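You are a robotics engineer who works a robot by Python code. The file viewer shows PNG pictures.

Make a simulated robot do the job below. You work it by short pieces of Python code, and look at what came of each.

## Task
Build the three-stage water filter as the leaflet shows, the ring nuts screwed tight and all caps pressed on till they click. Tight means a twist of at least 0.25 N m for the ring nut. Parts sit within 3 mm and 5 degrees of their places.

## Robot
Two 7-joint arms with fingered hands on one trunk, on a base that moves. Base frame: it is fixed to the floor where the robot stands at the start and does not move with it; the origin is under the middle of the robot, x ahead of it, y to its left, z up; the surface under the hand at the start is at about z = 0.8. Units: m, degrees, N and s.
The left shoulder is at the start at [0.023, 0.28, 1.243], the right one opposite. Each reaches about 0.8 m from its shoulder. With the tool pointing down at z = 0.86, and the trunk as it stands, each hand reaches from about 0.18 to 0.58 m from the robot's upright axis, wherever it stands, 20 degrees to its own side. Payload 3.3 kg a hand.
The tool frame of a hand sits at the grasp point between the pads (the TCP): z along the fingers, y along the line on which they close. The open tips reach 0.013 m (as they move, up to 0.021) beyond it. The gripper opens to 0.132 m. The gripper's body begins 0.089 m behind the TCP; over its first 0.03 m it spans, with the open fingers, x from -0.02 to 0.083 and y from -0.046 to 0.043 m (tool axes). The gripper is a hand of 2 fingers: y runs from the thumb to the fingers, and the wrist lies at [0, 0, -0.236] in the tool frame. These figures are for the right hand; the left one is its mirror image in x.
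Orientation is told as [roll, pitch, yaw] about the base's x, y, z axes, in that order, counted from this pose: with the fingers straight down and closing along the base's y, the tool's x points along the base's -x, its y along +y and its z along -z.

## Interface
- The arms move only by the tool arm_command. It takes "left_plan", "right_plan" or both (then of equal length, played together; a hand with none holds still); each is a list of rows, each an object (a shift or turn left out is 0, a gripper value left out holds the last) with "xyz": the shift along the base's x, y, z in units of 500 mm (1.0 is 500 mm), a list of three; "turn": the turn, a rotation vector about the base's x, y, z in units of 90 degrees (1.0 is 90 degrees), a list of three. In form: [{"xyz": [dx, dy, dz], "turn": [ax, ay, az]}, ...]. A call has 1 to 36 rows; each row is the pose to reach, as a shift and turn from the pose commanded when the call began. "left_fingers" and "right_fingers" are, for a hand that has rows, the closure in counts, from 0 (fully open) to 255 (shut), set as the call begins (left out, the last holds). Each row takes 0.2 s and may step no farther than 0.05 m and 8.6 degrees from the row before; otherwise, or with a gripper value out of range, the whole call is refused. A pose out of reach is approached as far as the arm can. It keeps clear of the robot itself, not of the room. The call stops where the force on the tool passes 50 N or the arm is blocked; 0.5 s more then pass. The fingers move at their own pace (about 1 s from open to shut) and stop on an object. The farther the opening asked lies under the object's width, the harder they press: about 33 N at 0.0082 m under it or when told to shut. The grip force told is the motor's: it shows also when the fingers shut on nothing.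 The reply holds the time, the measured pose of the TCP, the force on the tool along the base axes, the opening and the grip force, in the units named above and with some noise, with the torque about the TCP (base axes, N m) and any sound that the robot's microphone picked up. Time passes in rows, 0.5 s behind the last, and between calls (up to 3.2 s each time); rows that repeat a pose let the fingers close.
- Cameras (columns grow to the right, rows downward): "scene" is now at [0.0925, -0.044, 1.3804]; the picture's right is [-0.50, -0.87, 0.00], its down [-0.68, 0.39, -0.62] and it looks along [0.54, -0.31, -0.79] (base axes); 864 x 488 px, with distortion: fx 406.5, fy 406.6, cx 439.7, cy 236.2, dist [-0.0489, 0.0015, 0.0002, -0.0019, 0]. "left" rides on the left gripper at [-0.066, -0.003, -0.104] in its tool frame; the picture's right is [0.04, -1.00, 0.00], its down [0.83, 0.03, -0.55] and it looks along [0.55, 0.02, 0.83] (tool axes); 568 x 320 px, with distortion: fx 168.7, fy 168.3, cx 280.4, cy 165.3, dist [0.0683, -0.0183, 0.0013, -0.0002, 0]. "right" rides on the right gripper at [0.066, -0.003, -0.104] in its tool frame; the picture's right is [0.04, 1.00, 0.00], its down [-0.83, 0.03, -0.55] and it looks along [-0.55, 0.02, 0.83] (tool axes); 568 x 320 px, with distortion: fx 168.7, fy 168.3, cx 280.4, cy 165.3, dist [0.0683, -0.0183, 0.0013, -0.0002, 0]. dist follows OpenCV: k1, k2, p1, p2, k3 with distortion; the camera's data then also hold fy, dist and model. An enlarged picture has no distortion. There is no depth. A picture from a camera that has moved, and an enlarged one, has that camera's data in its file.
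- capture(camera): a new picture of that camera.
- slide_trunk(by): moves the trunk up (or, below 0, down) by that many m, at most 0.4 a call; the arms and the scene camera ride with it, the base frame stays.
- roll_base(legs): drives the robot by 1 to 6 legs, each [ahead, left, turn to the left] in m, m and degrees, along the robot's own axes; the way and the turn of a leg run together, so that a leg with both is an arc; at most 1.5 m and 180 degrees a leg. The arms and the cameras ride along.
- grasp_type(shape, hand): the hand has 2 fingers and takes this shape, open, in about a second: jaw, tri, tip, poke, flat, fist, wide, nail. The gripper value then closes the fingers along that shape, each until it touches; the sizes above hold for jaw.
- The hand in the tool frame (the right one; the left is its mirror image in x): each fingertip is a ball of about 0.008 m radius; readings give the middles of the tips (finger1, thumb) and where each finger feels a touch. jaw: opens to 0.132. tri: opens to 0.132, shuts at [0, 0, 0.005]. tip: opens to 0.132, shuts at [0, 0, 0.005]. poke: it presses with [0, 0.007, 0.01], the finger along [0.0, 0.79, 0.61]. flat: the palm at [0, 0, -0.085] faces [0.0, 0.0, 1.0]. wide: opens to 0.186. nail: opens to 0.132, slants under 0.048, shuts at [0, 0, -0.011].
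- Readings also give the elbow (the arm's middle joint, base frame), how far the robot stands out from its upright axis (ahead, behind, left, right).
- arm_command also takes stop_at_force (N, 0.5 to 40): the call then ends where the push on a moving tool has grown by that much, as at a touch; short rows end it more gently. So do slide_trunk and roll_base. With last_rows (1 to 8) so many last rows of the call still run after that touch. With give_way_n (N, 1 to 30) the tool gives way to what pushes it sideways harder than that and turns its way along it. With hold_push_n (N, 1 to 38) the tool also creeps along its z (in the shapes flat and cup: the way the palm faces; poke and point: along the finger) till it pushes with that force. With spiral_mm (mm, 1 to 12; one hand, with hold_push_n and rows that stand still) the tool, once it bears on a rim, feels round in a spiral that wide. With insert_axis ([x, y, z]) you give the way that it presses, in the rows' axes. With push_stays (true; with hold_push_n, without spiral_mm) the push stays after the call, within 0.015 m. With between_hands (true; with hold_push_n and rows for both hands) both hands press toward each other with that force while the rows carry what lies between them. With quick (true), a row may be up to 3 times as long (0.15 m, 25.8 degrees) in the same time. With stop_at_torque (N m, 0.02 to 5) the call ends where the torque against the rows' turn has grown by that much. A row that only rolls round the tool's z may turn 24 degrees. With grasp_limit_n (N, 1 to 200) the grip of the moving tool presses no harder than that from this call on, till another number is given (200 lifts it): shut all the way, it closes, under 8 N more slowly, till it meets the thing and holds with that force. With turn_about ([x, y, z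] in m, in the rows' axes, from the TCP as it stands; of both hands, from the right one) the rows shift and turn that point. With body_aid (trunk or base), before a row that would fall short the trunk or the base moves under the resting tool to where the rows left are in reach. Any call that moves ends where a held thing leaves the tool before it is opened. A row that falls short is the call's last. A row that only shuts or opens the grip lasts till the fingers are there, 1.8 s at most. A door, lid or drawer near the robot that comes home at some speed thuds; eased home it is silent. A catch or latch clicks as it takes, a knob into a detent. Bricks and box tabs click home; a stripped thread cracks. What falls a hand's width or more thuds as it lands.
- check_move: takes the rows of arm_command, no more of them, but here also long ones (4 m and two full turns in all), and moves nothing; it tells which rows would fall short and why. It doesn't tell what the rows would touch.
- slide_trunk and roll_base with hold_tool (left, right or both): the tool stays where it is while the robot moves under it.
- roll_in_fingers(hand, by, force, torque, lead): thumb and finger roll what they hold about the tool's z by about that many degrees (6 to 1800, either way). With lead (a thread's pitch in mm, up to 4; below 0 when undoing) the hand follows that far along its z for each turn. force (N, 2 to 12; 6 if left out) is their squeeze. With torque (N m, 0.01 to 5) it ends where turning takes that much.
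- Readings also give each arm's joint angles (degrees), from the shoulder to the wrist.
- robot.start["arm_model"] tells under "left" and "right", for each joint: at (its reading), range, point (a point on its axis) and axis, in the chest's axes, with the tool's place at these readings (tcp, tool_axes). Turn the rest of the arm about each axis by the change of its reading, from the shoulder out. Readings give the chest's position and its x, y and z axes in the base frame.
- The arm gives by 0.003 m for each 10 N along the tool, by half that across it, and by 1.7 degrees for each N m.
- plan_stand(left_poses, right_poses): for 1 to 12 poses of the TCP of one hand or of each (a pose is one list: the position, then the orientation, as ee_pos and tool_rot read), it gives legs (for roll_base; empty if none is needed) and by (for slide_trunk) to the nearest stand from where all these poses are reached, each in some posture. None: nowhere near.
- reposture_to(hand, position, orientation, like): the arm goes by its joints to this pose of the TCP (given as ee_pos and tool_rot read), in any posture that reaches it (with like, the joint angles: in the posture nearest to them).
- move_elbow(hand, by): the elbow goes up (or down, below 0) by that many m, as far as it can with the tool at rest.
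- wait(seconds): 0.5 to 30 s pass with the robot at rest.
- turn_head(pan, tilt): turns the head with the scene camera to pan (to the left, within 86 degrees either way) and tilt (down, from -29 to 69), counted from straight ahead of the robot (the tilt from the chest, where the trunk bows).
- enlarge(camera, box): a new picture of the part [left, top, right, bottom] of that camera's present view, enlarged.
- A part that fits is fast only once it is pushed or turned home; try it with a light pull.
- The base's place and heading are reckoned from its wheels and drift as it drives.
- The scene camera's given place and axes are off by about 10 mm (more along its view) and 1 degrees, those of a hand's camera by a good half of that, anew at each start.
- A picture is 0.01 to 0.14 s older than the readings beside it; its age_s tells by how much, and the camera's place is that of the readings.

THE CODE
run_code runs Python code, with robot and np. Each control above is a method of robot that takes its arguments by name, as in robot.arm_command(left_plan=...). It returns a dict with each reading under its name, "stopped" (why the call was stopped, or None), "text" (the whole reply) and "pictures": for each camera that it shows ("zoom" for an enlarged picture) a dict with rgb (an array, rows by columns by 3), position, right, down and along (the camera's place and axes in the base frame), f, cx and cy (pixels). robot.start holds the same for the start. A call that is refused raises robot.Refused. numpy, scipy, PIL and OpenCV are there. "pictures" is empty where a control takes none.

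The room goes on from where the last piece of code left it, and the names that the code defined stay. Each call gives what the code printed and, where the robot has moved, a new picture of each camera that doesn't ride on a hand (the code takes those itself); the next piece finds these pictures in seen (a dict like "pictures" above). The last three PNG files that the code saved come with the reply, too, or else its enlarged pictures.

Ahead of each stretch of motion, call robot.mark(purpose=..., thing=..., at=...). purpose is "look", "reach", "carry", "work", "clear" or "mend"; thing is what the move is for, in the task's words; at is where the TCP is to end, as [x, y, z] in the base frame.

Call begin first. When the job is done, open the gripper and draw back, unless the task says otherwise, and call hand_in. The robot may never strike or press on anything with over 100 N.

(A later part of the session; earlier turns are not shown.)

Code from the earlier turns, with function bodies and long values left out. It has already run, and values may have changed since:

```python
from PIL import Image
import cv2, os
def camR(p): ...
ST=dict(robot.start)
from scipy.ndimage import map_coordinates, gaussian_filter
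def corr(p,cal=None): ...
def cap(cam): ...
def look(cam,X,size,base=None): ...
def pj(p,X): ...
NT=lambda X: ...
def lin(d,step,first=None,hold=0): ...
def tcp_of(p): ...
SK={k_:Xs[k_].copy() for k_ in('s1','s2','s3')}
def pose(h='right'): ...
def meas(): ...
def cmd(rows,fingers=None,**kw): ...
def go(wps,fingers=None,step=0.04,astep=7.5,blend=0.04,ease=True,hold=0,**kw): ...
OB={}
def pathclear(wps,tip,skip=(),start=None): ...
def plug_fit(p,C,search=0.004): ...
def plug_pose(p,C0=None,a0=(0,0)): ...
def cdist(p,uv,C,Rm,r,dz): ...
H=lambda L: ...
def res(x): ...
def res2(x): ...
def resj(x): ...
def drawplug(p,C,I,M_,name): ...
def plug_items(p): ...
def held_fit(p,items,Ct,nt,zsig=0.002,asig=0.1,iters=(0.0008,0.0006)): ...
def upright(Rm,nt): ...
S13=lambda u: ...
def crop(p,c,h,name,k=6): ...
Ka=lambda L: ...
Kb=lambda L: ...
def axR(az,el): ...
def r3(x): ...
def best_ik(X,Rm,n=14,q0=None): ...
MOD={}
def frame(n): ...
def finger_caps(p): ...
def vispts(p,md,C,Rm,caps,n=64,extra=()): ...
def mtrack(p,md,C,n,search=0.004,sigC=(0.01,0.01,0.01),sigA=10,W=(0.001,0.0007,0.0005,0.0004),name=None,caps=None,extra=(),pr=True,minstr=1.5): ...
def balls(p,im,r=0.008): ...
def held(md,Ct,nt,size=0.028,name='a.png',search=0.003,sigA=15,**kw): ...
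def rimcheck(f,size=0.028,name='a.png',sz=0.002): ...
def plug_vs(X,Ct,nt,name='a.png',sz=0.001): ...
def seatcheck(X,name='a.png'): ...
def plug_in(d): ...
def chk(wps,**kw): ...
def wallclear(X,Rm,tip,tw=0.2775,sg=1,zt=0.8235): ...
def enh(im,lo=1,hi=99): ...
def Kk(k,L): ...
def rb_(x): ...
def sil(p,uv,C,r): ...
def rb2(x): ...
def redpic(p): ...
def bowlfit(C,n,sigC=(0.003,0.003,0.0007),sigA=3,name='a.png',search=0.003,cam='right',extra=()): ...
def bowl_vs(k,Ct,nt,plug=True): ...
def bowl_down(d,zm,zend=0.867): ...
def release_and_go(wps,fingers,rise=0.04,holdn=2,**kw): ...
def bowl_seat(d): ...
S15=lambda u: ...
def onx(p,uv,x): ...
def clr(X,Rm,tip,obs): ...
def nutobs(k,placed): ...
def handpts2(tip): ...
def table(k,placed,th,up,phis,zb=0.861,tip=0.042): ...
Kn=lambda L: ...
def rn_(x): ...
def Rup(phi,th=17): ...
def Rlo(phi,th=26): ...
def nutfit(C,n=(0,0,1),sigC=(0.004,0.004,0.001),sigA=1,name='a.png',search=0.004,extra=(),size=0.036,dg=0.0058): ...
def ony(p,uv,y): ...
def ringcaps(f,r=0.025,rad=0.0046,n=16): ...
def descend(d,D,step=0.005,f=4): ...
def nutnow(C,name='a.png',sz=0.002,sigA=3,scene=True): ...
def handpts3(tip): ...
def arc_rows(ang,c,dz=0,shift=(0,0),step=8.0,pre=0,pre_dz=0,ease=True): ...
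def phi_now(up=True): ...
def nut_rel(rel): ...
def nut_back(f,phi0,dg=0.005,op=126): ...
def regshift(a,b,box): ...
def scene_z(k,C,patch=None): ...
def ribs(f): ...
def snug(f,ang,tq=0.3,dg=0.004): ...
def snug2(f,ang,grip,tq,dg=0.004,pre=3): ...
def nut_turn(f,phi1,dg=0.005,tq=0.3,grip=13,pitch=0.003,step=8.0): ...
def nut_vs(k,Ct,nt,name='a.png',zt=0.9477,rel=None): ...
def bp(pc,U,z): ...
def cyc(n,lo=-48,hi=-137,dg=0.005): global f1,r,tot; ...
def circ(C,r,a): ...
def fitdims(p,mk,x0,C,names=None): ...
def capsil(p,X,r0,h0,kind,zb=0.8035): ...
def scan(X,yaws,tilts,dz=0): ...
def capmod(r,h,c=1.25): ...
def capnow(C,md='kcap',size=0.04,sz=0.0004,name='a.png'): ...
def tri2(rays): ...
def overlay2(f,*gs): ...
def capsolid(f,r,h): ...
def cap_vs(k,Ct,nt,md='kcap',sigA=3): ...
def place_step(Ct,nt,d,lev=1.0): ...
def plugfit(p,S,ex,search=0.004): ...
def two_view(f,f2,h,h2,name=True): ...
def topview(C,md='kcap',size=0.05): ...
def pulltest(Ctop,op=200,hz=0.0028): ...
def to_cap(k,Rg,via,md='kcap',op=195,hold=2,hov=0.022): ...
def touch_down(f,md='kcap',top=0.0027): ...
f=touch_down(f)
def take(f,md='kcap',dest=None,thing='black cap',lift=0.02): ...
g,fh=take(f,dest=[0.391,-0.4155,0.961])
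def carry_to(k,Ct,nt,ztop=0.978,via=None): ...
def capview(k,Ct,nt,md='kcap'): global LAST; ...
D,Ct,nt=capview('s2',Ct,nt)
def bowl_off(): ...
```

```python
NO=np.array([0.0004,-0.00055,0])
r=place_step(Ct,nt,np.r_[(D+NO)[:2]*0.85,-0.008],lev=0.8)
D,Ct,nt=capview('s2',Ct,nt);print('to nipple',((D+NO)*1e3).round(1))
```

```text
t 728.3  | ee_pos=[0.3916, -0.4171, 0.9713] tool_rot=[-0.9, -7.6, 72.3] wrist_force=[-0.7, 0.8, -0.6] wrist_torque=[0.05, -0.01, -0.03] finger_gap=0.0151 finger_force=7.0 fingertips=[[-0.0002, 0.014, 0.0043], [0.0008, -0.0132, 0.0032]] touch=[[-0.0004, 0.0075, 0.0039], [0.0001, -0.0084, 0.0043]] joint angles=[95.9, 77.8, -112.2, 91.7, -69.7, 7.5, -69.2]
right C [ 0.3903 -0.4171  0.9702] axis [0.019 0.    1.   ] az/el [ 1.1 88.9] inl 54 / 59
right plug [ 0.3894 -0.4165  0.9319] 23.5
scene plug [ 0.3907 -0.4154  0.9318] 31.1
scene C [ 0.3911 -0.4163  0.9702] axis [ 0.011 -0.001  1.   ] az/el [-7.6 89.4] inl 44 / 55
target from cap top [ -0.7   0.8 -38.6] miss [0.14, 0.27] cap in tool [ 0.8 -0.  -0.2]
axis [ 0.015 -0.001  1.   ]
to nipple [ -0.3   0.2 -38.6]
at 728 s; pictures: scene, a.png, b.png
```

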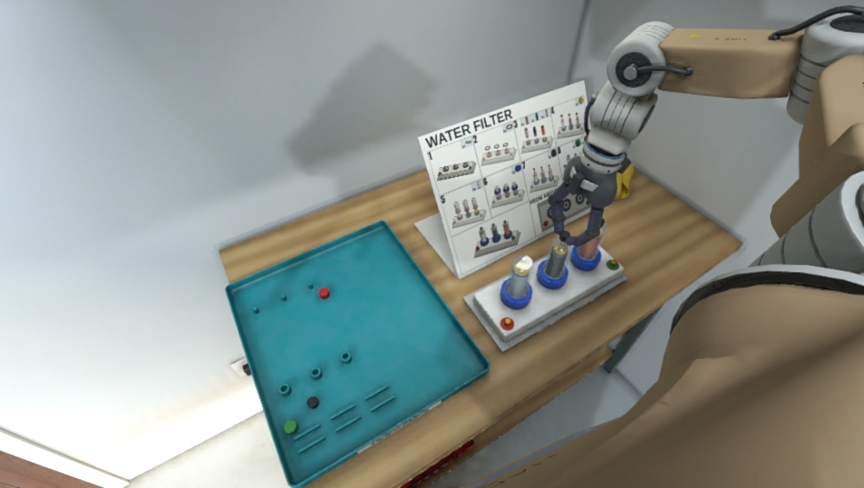

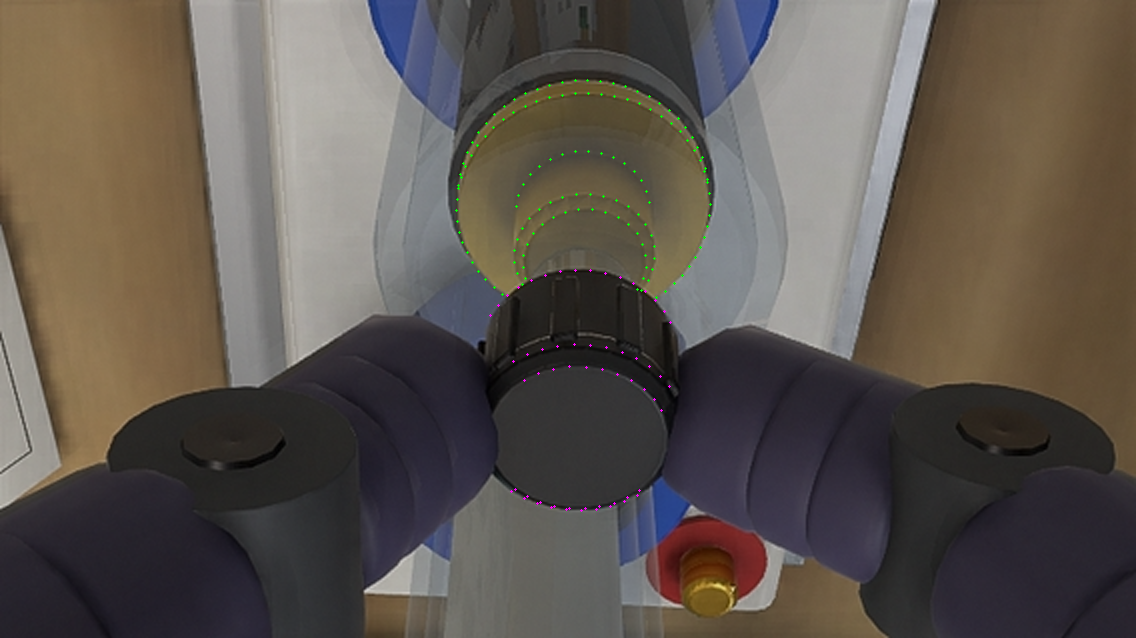

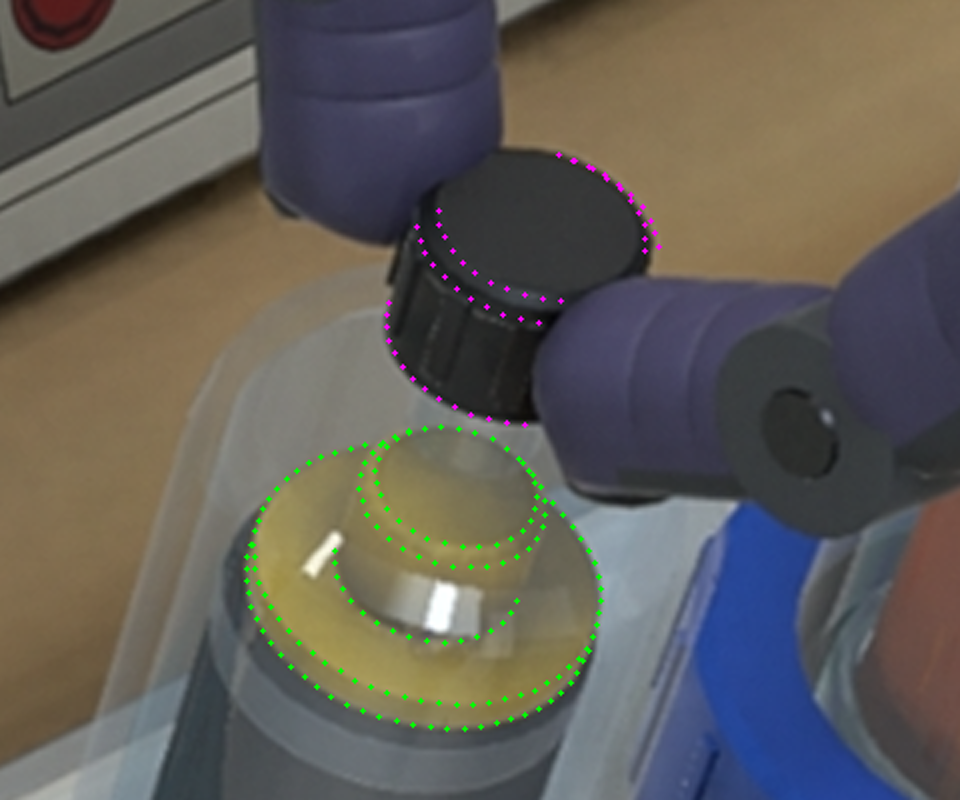

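```python
r=descend([-0.0001,0.0001],0.0085,0.002,f=4)
D,Ct,nt=capview('s2',Ct,nt);print('to nipple',((D+NO)*1e3).round(1))
```

```text
t 729.4  | ee_pos=[0.3918, -0.4172, 0.9633] tool_rot=[-0.9, -7.7, 72.2] wrist_force=[0.8, -0.3, 0.5] wrist_torque=[-0.02, -0.01, -0.01] finger_gap=0.0151 finger_force=7.5 fingertips=[[-0.0002, 0.014, 0.0043], [0.0008, -0.0132, 0.0032]] touch=[[-0.0003, 0.0082, 0.0037], [0.0005, -0.0084, 0.0042]] joint angles=[94.3, 77.4, -112.6, 91.1, -67.8, 7.4, -69.4]
right C [ 0.3912 -0.4176  0.9629] axis [0.025 0.011 1.   ] az/el [23.4 88.4] inl 58 / 60
right plug [ 0.3904 -0.4167  0.9321] 22.9
scene plug [ 0.3904 -0.4152  0.9321] 29.8
scene C [ 0.3909 -0.4151  0.9628] axis [0.025 0.002 1.   ] az/el [ 4.  88.6] inl 52 / 58
target from cap top [ -0.9   0.5 -30.2] miss [0.13, 0.26] cap in tool [0.3 0.1 0.3]
axis [0.025 0.006 1.   ]
to nipple [ -0.5  -0.1 -30.2]
at 729 s; pictures: scene, a.png, b.png
```

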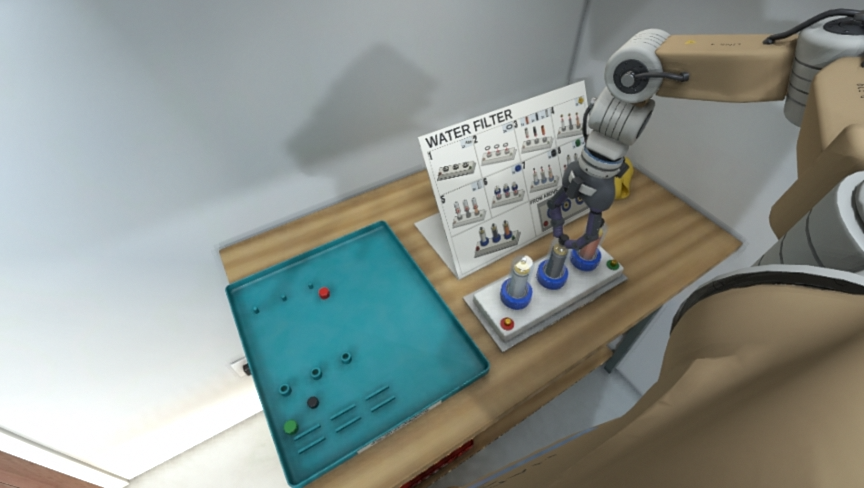

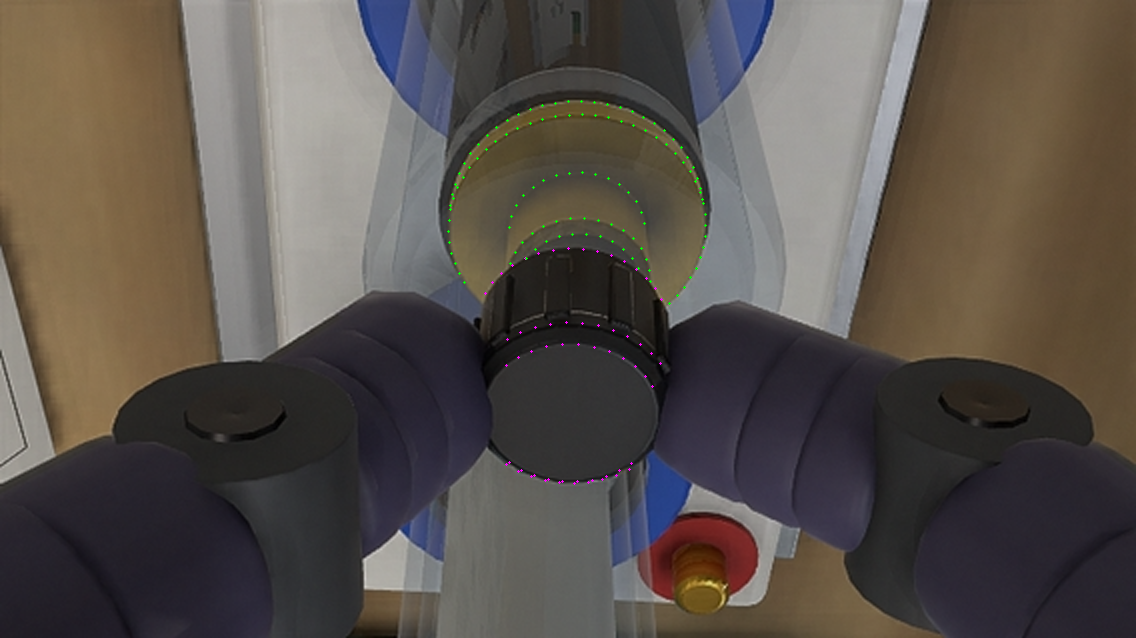

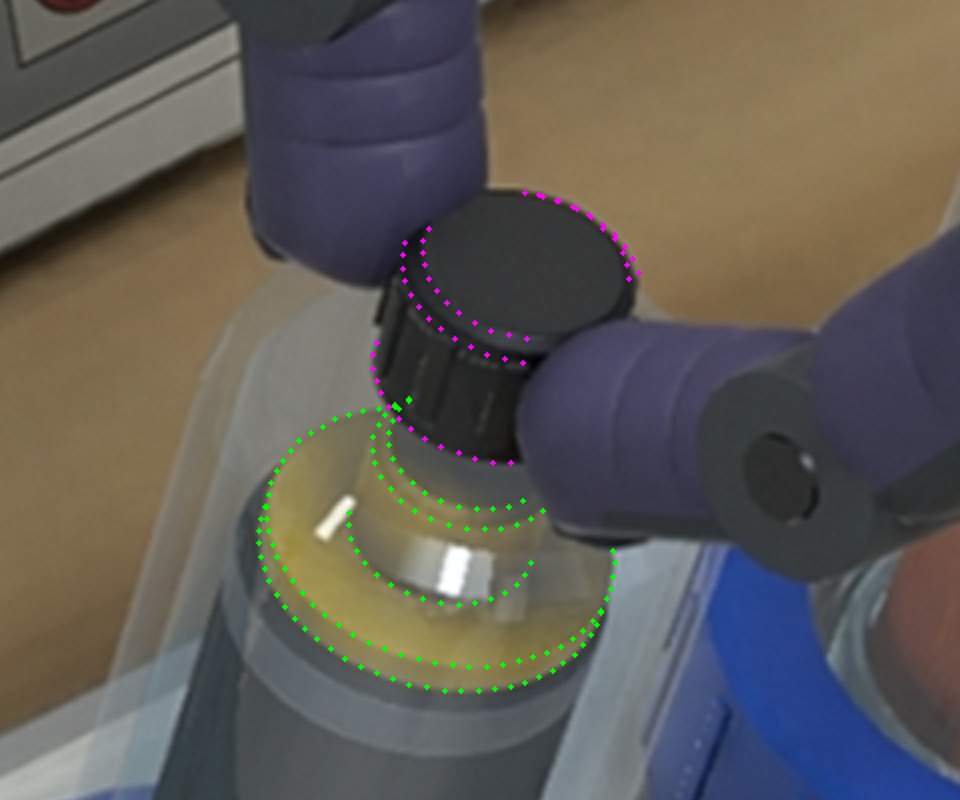

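```python
robot.mark(purpose='work',thing='black cap',at=[0.391,-0.417,0.96])
r=cmd([{'xyz':[0,0,0]}]*2+lin([0,0,-0.010],0.0015),255,grasp_limit_n=24,stop_at_force=18)
D,Ct,nt=capview('s2',Ct+[0,0,-0.001],nt);print('to nipple',((D+NO)*1e3).round(1))
```

```text
t 731.7  | ee_pos=[0.3931, -0.4151, 0.9588] tool_rot=[-1.2, -7.3, 72.3] wrist_force=[0.4, 0.4, 14.4] wrist_torque=[-0.17, 0.02, -0.02] finger_gap=0.0151 finger_force=24.5 fingertips=[[0.0006, 0.0107, 0.0025], [0.0004, -0.0094, 0.001]] joint angles=[93.2, 76.9, -112.7, 90.7, -66.5, 7.0, -69.3]
right C [ 0.3897 -0.4164  0.9603] axis [ 0.039 -0.002  0.999] az/el [-3.3 87.8] inl 19 / 37
right plug [ 0.3889 -0.4162  0.932 ] 23.1
scene plug [ 0.3905 -0.4151  0.932 ] 28.8
scene C [ 0.3894 -0.413   0.9601] axis [0.04  0.011 0.999] az/el [15.9 87.6] inl 20 / 38
target from cap top [ -0.5  -0.8 -26.8] miss [0.58, 1.17] cap in tool [ 0.5  1.6 -0.1]
axis [0.04  0.005 0.999]
to nipple [ -0.1  -1.3 -26.8]
at 743 s; pictures: scene, a.png, b.png
```

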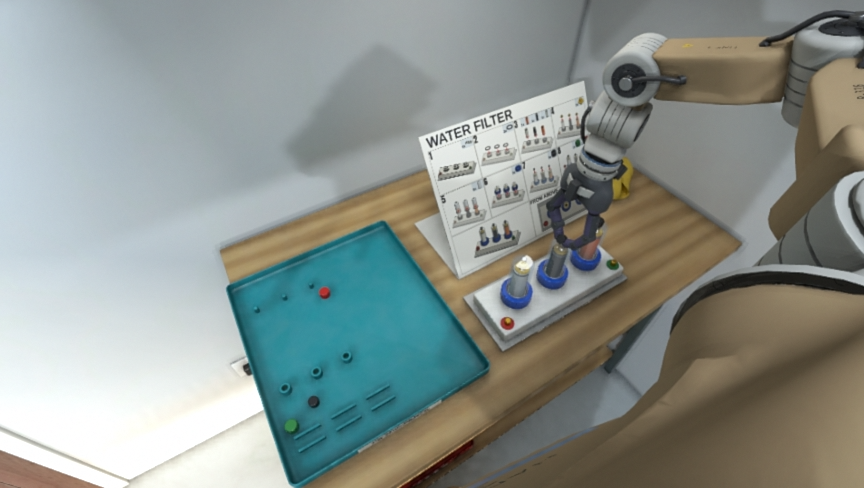

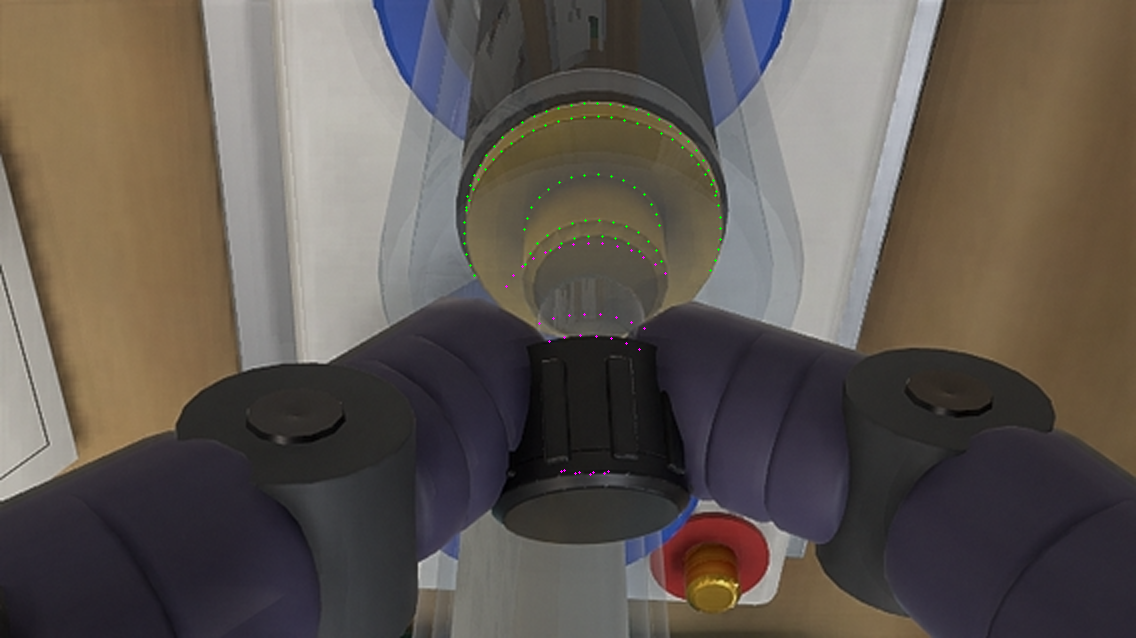

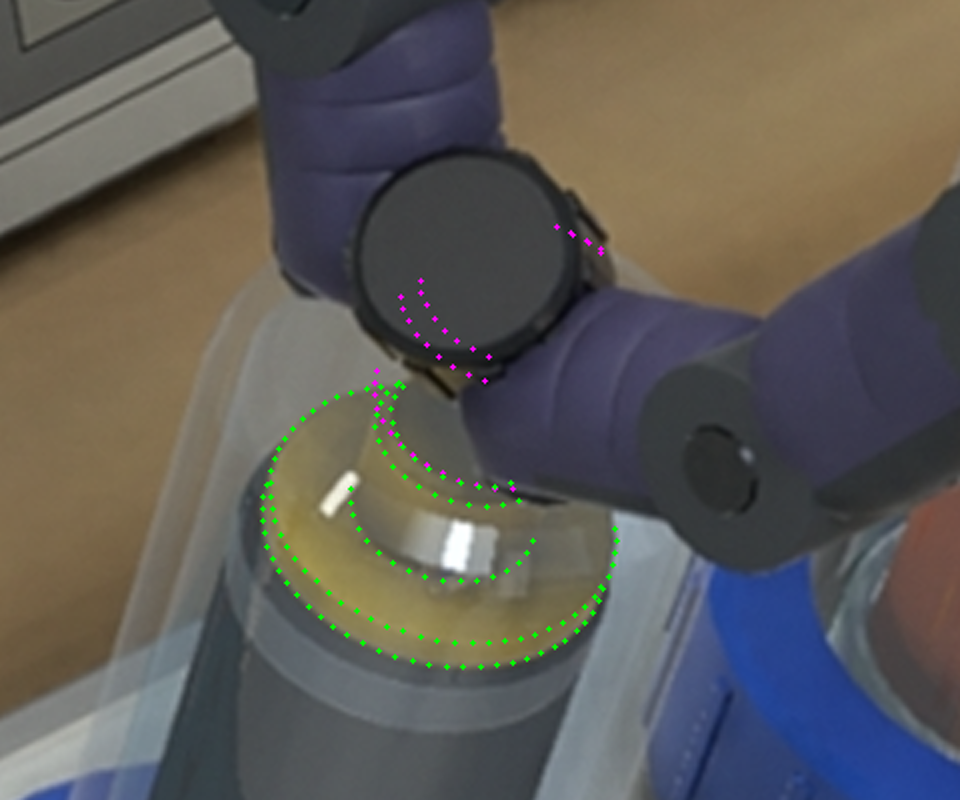

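```python
p=cap('right');print({k:v for k,v in ST.items() if k.startswith('right_') or k=='time'})
Pc,Rc_=tcp_of(p)
za=look('right',Pc+[0,0.003,0.003],0.04,p);zs=look('scene',Pc+[0,0.003,0.003],0.03)
n0=np.array([0.303*0.55,0.953*0.55,0.835])
fa=mtrack(za,MOD['kcap'],Pc+n0*0.010+[0,0,-0.001],n0,search=0.008,sigC=(0.005,)*3,sigA=20,minstr=1.0,caps=[]);Image.fromarray(balls(za,fa['im'])).save('a.png')
fb=mtrack(zs,MOD['kcap'],fa['C']+[0.001,0.001,0],fa['n'],search=0.006,sigC=(0.003,)*3,sigA=10,minstr=1.0,caps=[])
u=(pj(corr(zs),fb['C']-[0,0,0.008])[0]*2).astype(int);Image.fromarray(cv2.resize(fb['im'][u[1]-200:u[1]+200,u[0]-240:u[0]+240],(960,800),interpolation=cv2.INTER_CUBIC)).save('b.png')
print(Pc,Rc_.T@(fa['C']-Pc),Rc_.T@fa['n'],pose()[0])
```

```text
{'time': 731.7, 'right_ee_pos': [0.3931, -0.4151, 0.9588], 'right_tool_rot': [-1.2, -7.3, 72.3], 'right_wrist_force': [0.4, 0.4, 14.4], 'right_wrist_torque': [-0.17, 0.02, -0.02], 'right_finger_gap': 0.0151, 'right_finger_force': 24.5, 'right_shape': 'jaw', 'right_fingertips': [[0.0006, 0.0107, 0.0025], [0.0004, -0.0094, 0.001]], 'right_joint angles': [93.2, 76.9, -112.7, 90.7, -66.5, 7.0, -69.3], 'right_elbow': [0.1864, -0.4219, 1.3319]}
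right C [ 0.3889 -0.4066  0.9664] axis [0.179 0.51  0.841] az/el [70.7 57.3] inl 35 / 85
scene C [ 0.3934 -0.4034  0.9658] axis [0.119 0.544 0.831] az/el [77.7 56.2] inl 65 / 99
[ 0.391  -0.4153  0.9588] [-0.0086  0.0045 -0.0067] [-0.6412 -0.0341 -0.7666] [ 0.3911 -0.4168  0.9527]
at 749 s; pictures: a.png, b.png
```

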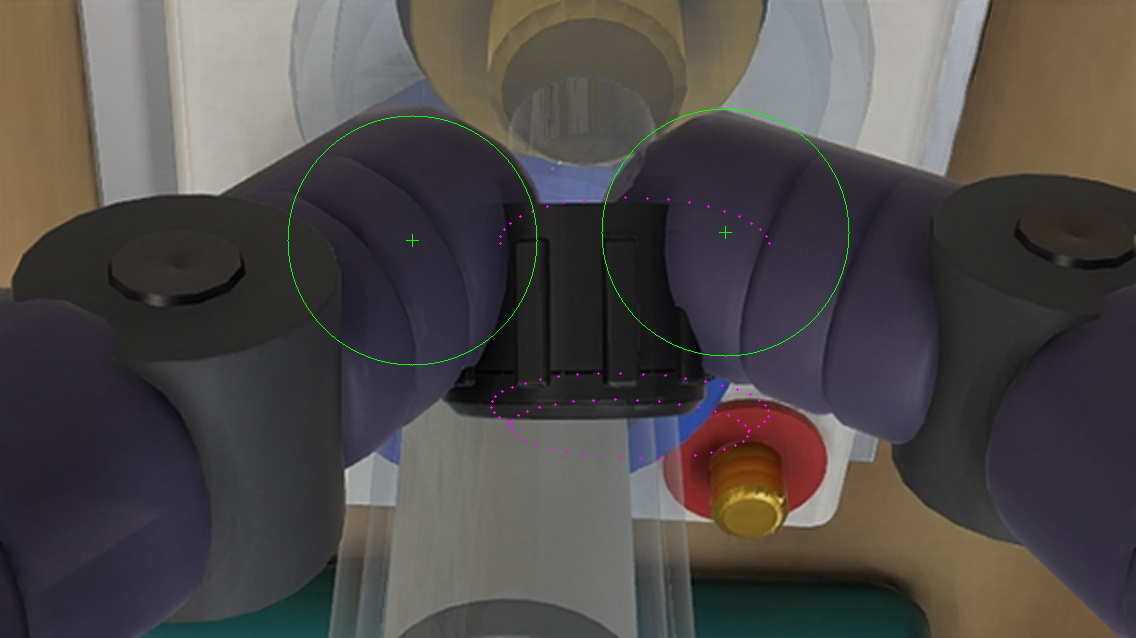

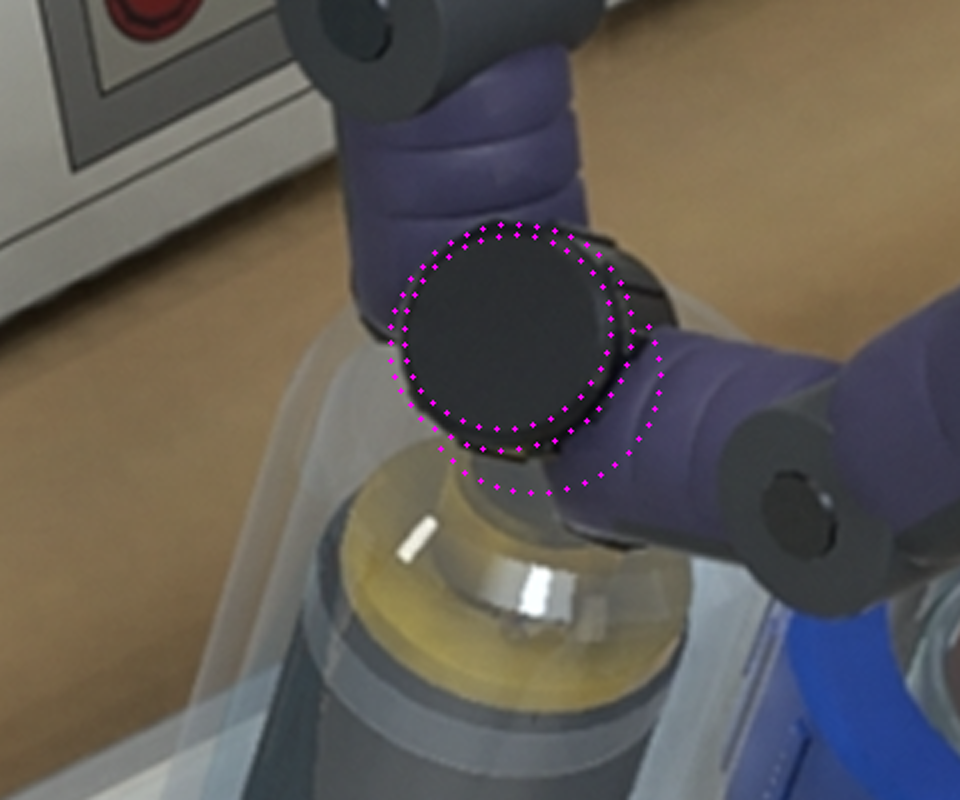

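```python
robot.mark(purpose='mend',thing='black cap',at=[0.391,-0.416,0.961])
r=cmd([{'xyz':[0,0,z/0.5]} for z in(0.002,0.004,0.006,0.0075,0.0075)],255,grasp_limit_n=7)
Pc,Rc_=meas()
za=look('right',Pc+[0,0.003,0.0],0.04);zs=look('scene',Pc+[0,0.003,0.0],0.03)
Image.fromarray(balls(za,cv2.resize(za['rgb'],None,fx=2,fy=2,interpolation=cv2.INTER_CUBIC))).save('a.png')
u=(pj(corr(zs),Pc)[0]).astype(int);Image.fromarray(cv2.resize(zs['rgb'][u[1]-100:u[1]+100,u[0]-120:u[0]+120],(960,800),interpolation=cv2.INTER_CUBIC)).save('b.png')
```

```text
t 751.1  | ee_pos=[0.3903, -0.4166, 0.9614] tool_rot=[-0.8, -7.6, 72.3] wrist_force=[-0.4, 0.0, 5.5] wrist_torque=[-0.06, 0.05, 0.02] finger_gap=0.0131 finger_force=7.1 fingertips=[[-0.0008, 0.0112, 0.0037], [-0.0004, -0.0105, 0.0032]] joint angles=[93.9, 77.3, -112.3, 91.0, -67.7, 7.3, -69.3]
at 755 s; pictures: scene, a.png, b.png
```

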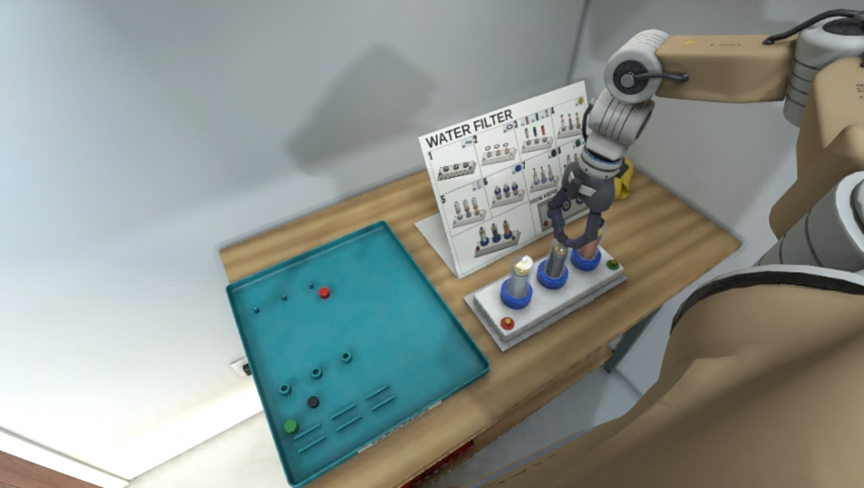

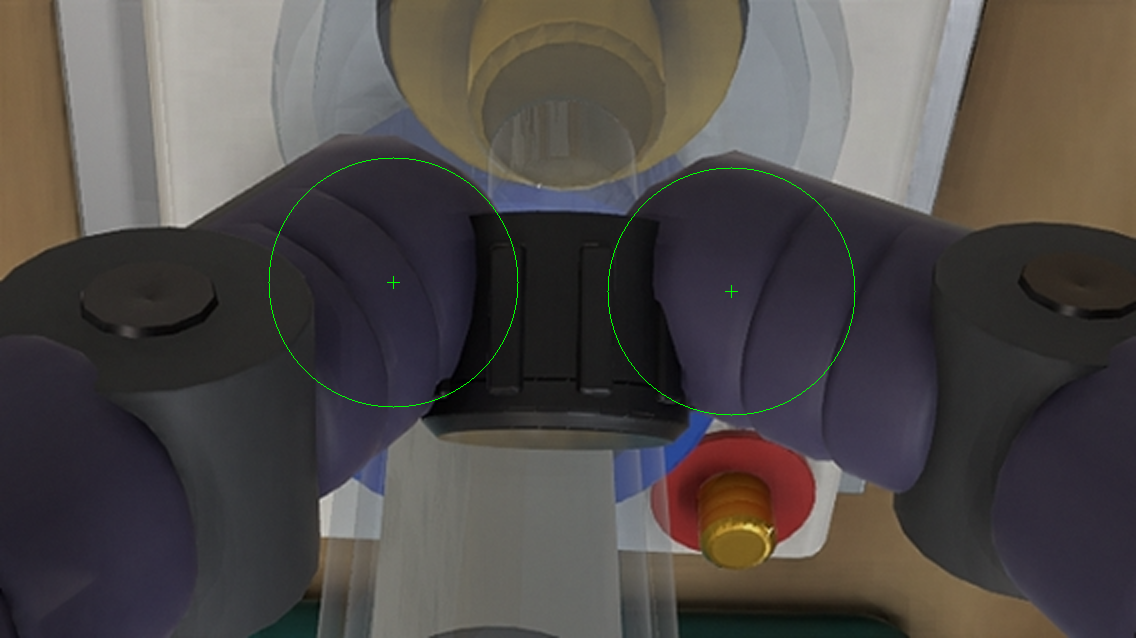

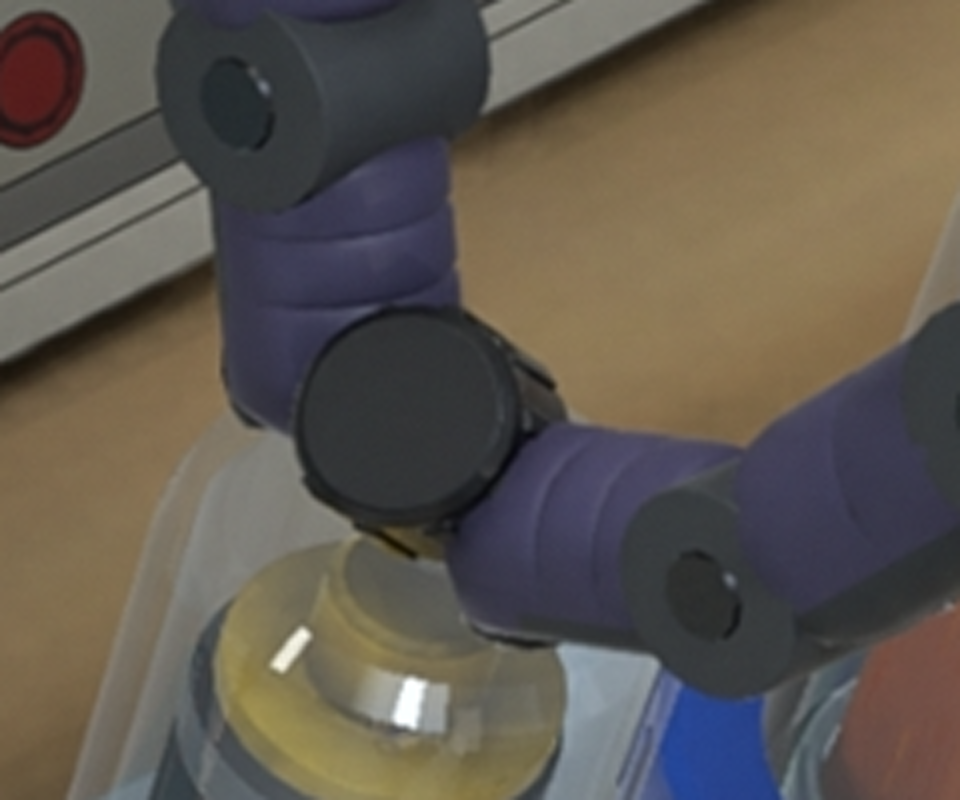

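```python
pa=corr(za);pb_=corr(zs);Pc,Rc_=tcp_of(za)
def rayv(pc,u): v=camR(pc).T@np.array([(u[0]-pc['cx'])/pc['f'],(u[1]-pc['cy'])/pc['f'],1]);return v/np.linalg.norm(v)
ua=np.array([554.5,438.5])/2-0.25;ub=np.array([405,414])/4+[u[0]-120,u[1]-100]-0.4
h2=mtrack(zs,MOD['plugin'],np.array([0.3904,-0.4152,0.932]),[0,0,1],search=0.002,sigC=(0.003,0.003,0.0002),sigA=0.3,minstr=1.0,caps=[],extra=[(Pc,Pc+[0,0,0.001],0.017)])
h=mtrack(za,MOD['plugin'],np.array([0.3897,-0.4163,0.932]),[0,0,1],search=0.002,sigC=(0.003,0.003,0.0002),sigA=0.3,minstr=1.0,name='a.png')
X,e=tri2([(pa['position'],rayv(pa,ua),1),(pb_['position']-(h2['C']-h['C']),rayv(pb_,ub),1)]);print(X,e,'in tool',(Rc_.T@(X-Pc)*1e3).round(1),'range',np.dot(X-pa['position'],pa['along']),'by size',pa['f']*0.0074/59)
md=capmod(8.7,12.3)
n0=np.array([0.303*0.7,0.953*0.7,0.71])
fa=mtrack(za,md,X,n0,search=0,sigC=(0.001,)*3,sigA=10,minstr=1.0,caps=[]);fb=mtrack(zs,md,X+h2['C']-h['C'],fa['n'],search=0,sigC=(0.001,)*3,sigA=10,minstr=1.0,caps=[])
Image.fromarray(balls(za,overlay2(fa,h))).save('a.png')
im=fb['im'].copy()
for t_ in ST['right_fingertips']:
    q=pj(pb_,Pc+Rc_@np.array(t_)+h2['C']-h['C'])[0]*2+1;cv2.circle(im,(int(q[0]),int(q[1])),int(0.008*pb_['f']*2/np.dot(Pc-pb_['position'],pb_['along'])),(0,255,0),1)
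Image.fromarray(cv2.resize(im[2*u[1]-200:2*u[1]+200,2*u[0]-240:2*u[0]+240],(960,800),interpolation=cv2.INTER_CUBIC)).save('b.png')
M=fa['C']-fa['n']*0.0123;N=h['C']+NO+[0,0,0.0235];B=Pc+Rc_@np.mean(ST['right_fingertips'],0)
print('mouth from nipple top (n,t,z)',(NT(M-N)*1e3).round(1),'ball mid from nipple top',(NT(B-N)*1e3).round(1),'top',(NT(fa['C']-N)*1e3).round(1))
```

```text
scene C [ 0.3899 -0.4128  0.932 ] axis [0.001 0.    1.   ] az/el [ 9.6 90. ] inl 80 / 133
right C [ 0.3897 -0.4154  0.932 ] axis [0.001 0.001 1.   ] az/el [34.  89.9] inl 89 / 162
[ 0.3928 -0.4084  0.9673] [0.0, 0.0] in tool [-7.3 -0.1 -4. ] range 0.11797278529195865 by size 0.1183122033898305
right C [ 0.3929 -0.4081  0.9671] axis [0.209 0.651 0.73 ] az/el [72.2 46.9] inl 43 / 84
scene C [ 0.3931 -0.4059  0.9673] axis [0.203 0.613 0.764] az/el [71.7 49.8] inl 82 / 100
mouth from nipple top (n,t,z) [[ 0.2 -0.   2.6]] ball mid from nipple top [[-0.1  2.3  3.6]] top [[ 0.3  8.4 11.6]]
at 755 s; pictures: a.png, b.png
```

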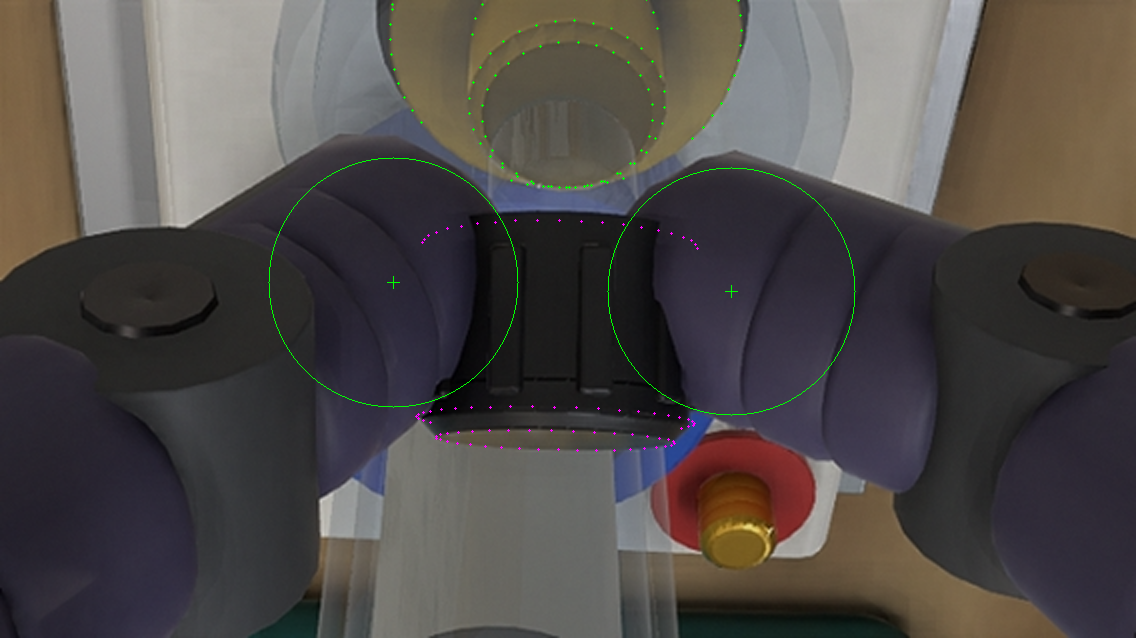

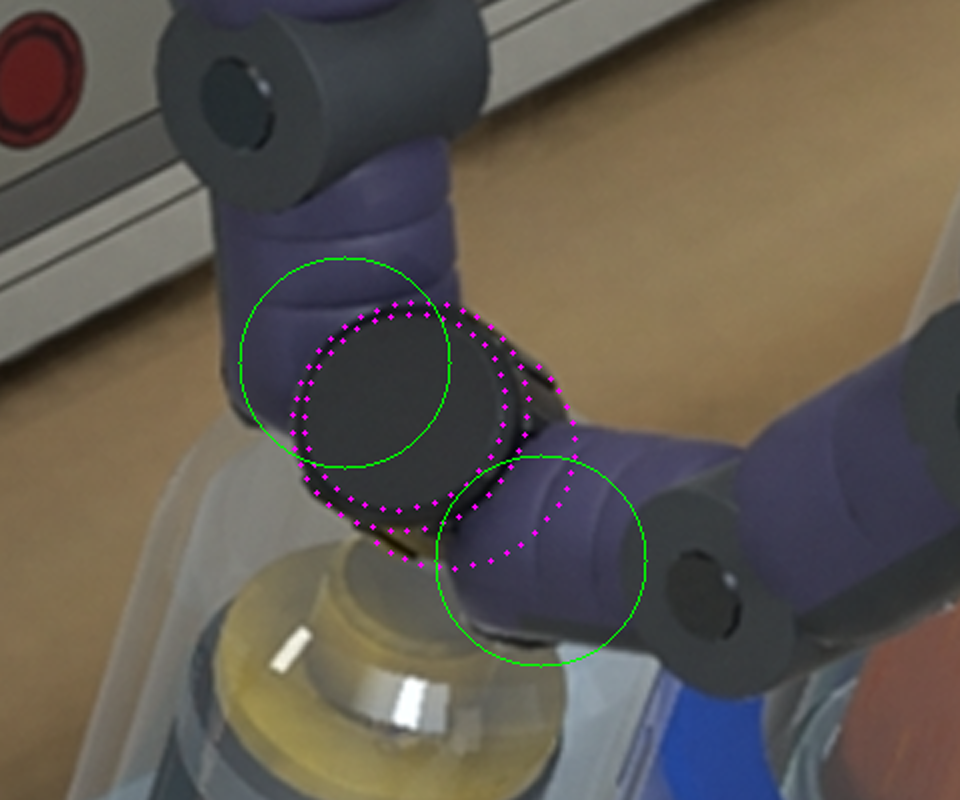

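```python
tv3=np.array([0.303,0.953,0])
r=cmd(lin(-tv3*0.0027,0.0007,hold=1),stop_at_force=9)
def closeup(dz=0.0):
    global za,zs,u
    Pc,Rc_=meas();za=look('right',Pc+[0,0.0,dz-0.006],0.05);zs=look('scene',Pc+[0,0.0,dz],0.03)
    Image.fromarray(balls(za,cv2.resize(za['rgb'],None,fx=2,fy=2,interpolation=cv2.INTER_CUBIC))).save('a.png')
    u=(pj(corr(zs),Pc+[0,0,dz-0.005])[0]).astype(int);Image.fromarray(cv2.resize(zs['rgb'][u[1]-100:u[1]+100,u[0]-120:u[0]+120],(960,800),interpolation=cv2.INTER_CUBIC)).save('b.png')
closeup()
```

```text
t 760.2  | ee_pos=[0.3891, -0.4186, 0.9631] tool_rot=[-0.8, -7.6, 72.3] wrist_force=[-0.8, -2.1, 11.7] wrist_torque=[0.03, -0.13, 0.0] finger_gap=0.0123 finger_force=7.3 fingertips=[[-0.0008, 0.0112, 0.0037], [-0.0004, -0.0105, 0.0032]] touch=[[0.0001, 0.0084, 0.0028], [0.0002, -0.0077, 0.0034]] joint angles=[93.9, 77.6, -112.2, 90.6, -67.8, 7.4, -70.0]
at 764 s; pictures: scene, a.png, b.png
```

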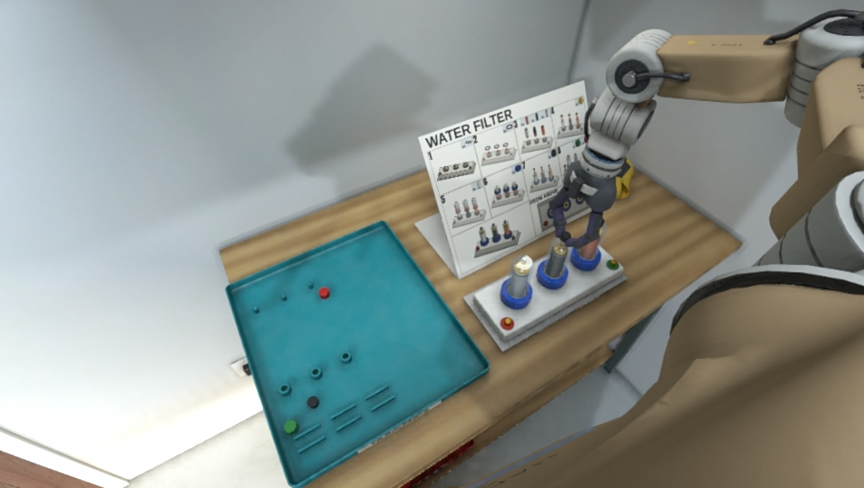

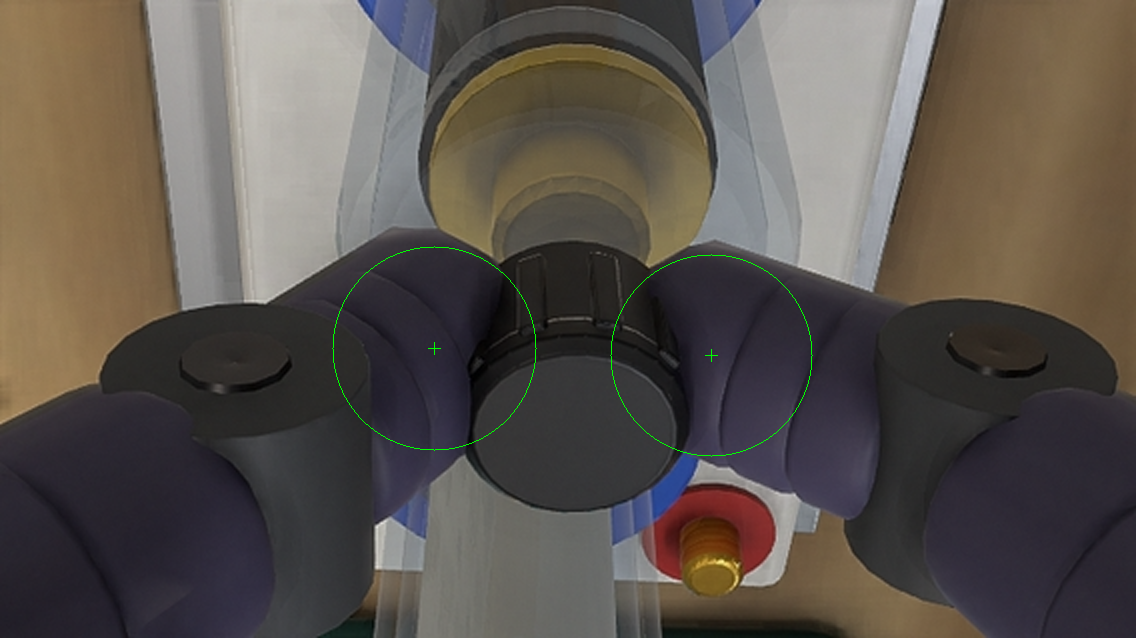

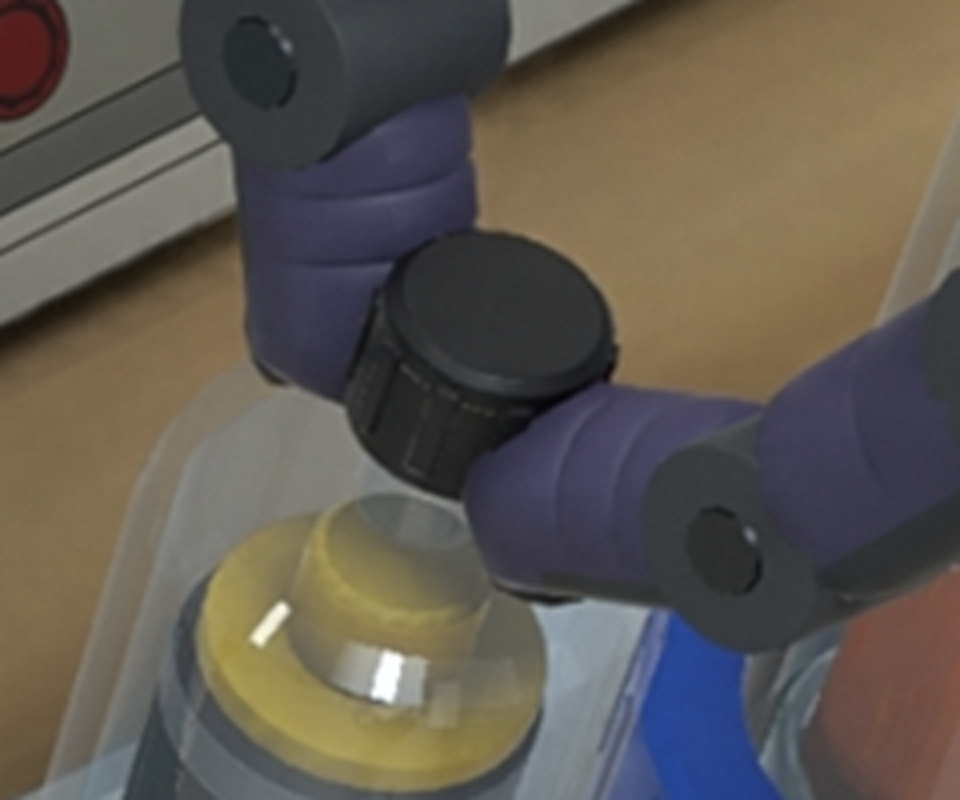

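```python
def fit_both(C0,n0,k='s2',md=None,sigA=8):
    md=md or MOD['kcap'];Pc,Rc_=tcp_of(za);cps=[]
    for t_ in ST['right_fingertips']:
        t_=np.array(t_);s=np.sign(t_[1]);kk=np.array([0,s*(0.036+0.62*abs(t_[1])),-0.028]);cps.append((Pc+Rc_@(t_+[0,s*0.002,0]),Pc+Rc_@kk,0.0095))
    S=np.r_[SK[k][:2]+[0.0003,0],0.932];ex=[(Pc,Pc+[0,0,0.001],0.012)]
    def pf(p,S):
        best=None;o=corr(p)['position'];a=(S-o)[:2];a=np.r_[a/np.linalg.norm(a),0];pc=corr(p);img=p['rgb'].astype(float);an=np.arctan2(-a[1],-a[0])+np.radians(np.arange(-80,81,5))
        for s in(-0.003,-0.0015,0,0.0015,0.003):
            h=mtrack(p,MOD['plugin'],S+a*s,[0,0,1],search=0.0012,sigC=(0.003,0.003,0.0002),sigA=0.3,extra=ex,caps=cps,minstr=1.0,pr=False)
            def yel(r_,dz):
                u_=pj(pc,circ(h['C']+[0,0,dz],r_,an));c=[map_coordinates(img[...,j],[u_[:,1],u_[:,0]],order=1) for j in range(3)];return np.mean((c[1]-c[2])-np.abs(c[0]-c[1])*0.7)
            sc=yel(0.0125,-0.0029)-yel(0.0136,-0.0029)
            if best is None or sc>best[0]: best=(sc,h)
        return best[1]
    h=pf(za,S);h2=pf(zs,h['C']+[0.0005,0.0013,0]);sh=h2['C']-h['C'];print(h['C'],sh)
    fa=mtrack(za,md,C0,n0,search=0.003,sigC=(0.002,)*3,sigA=sigA,minstr=1.0,caps=cps);fb=mtrack(zs,md,fa['C']+sh,fa['n'],search=0.003,sigC=(0.002,)*3,sigA=sigA,minstr=1.0,caps=[(a+sh,b+sh,r_) for a,b,r_ in cps])
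    Image.fromarray(balls(za,overlay2(fa,h))).save('a.png');Image.fromarray(cv2.resize(overlay2(fb,h2)[2*u[1]-200:2*u[1]+200,2*u[0]-240:2*u[0]+240],(960,800),interpolation=cv2.INTER_CUBIC)).save('b.png')
    D,Ct=two_view(fa,fb,h,h2);n=fa['n']+fb['n'];n/=np.linalg.norm(n);T=h['C']-D;N=h['C']+NO+[0,0,0.0235];B=Pc+Rc_@np.mean(ST['right_fingertips'],0)
    print('axis n,t',NT(n).round(3),'mouth from nipple top',(NT(T-n*0.0127-N)*1e3).round(1),'ball mid',(NT(B-N)*1e3).round(1),'top',(NT(T-N)*1e3).round(1));return T,n,N
MOD['kcap']=capmod(8.7,12.7)
T,n,N=fit_both(meas()[0]+[0,0,0.006],np.array([0.03,0.1,1]))
```

```text
[ 0.3902 -0.4159  0.932 ] [ 0.0003  0.0006 -0.    ]
right C [ 0.3899 -0.4172  0.9687] axis [-0.019  0.038  0.999] az/el [117.2  87.6] inl 57 / 86
scene C [ 0.39   -0.4173  0.9692] axis [-0.019 -0.066  0.998] az/el [-106.    86.1] inl 64 / 82
target from cap top [  0.5   1.9 -37.4] miss [0.07, 0.13] cap in tool [-1.6  0.2 -7.7]
axis n,t [[-0.014 -0.019  1.   ]] mouth from nipple top [[-0.3 -1.3  1.2]] ball mid [[-0.5 -1.1  2.7]] top [[-0.4 -1.6 13.9]]
at 768 s; pictures: a.png, b.png
```

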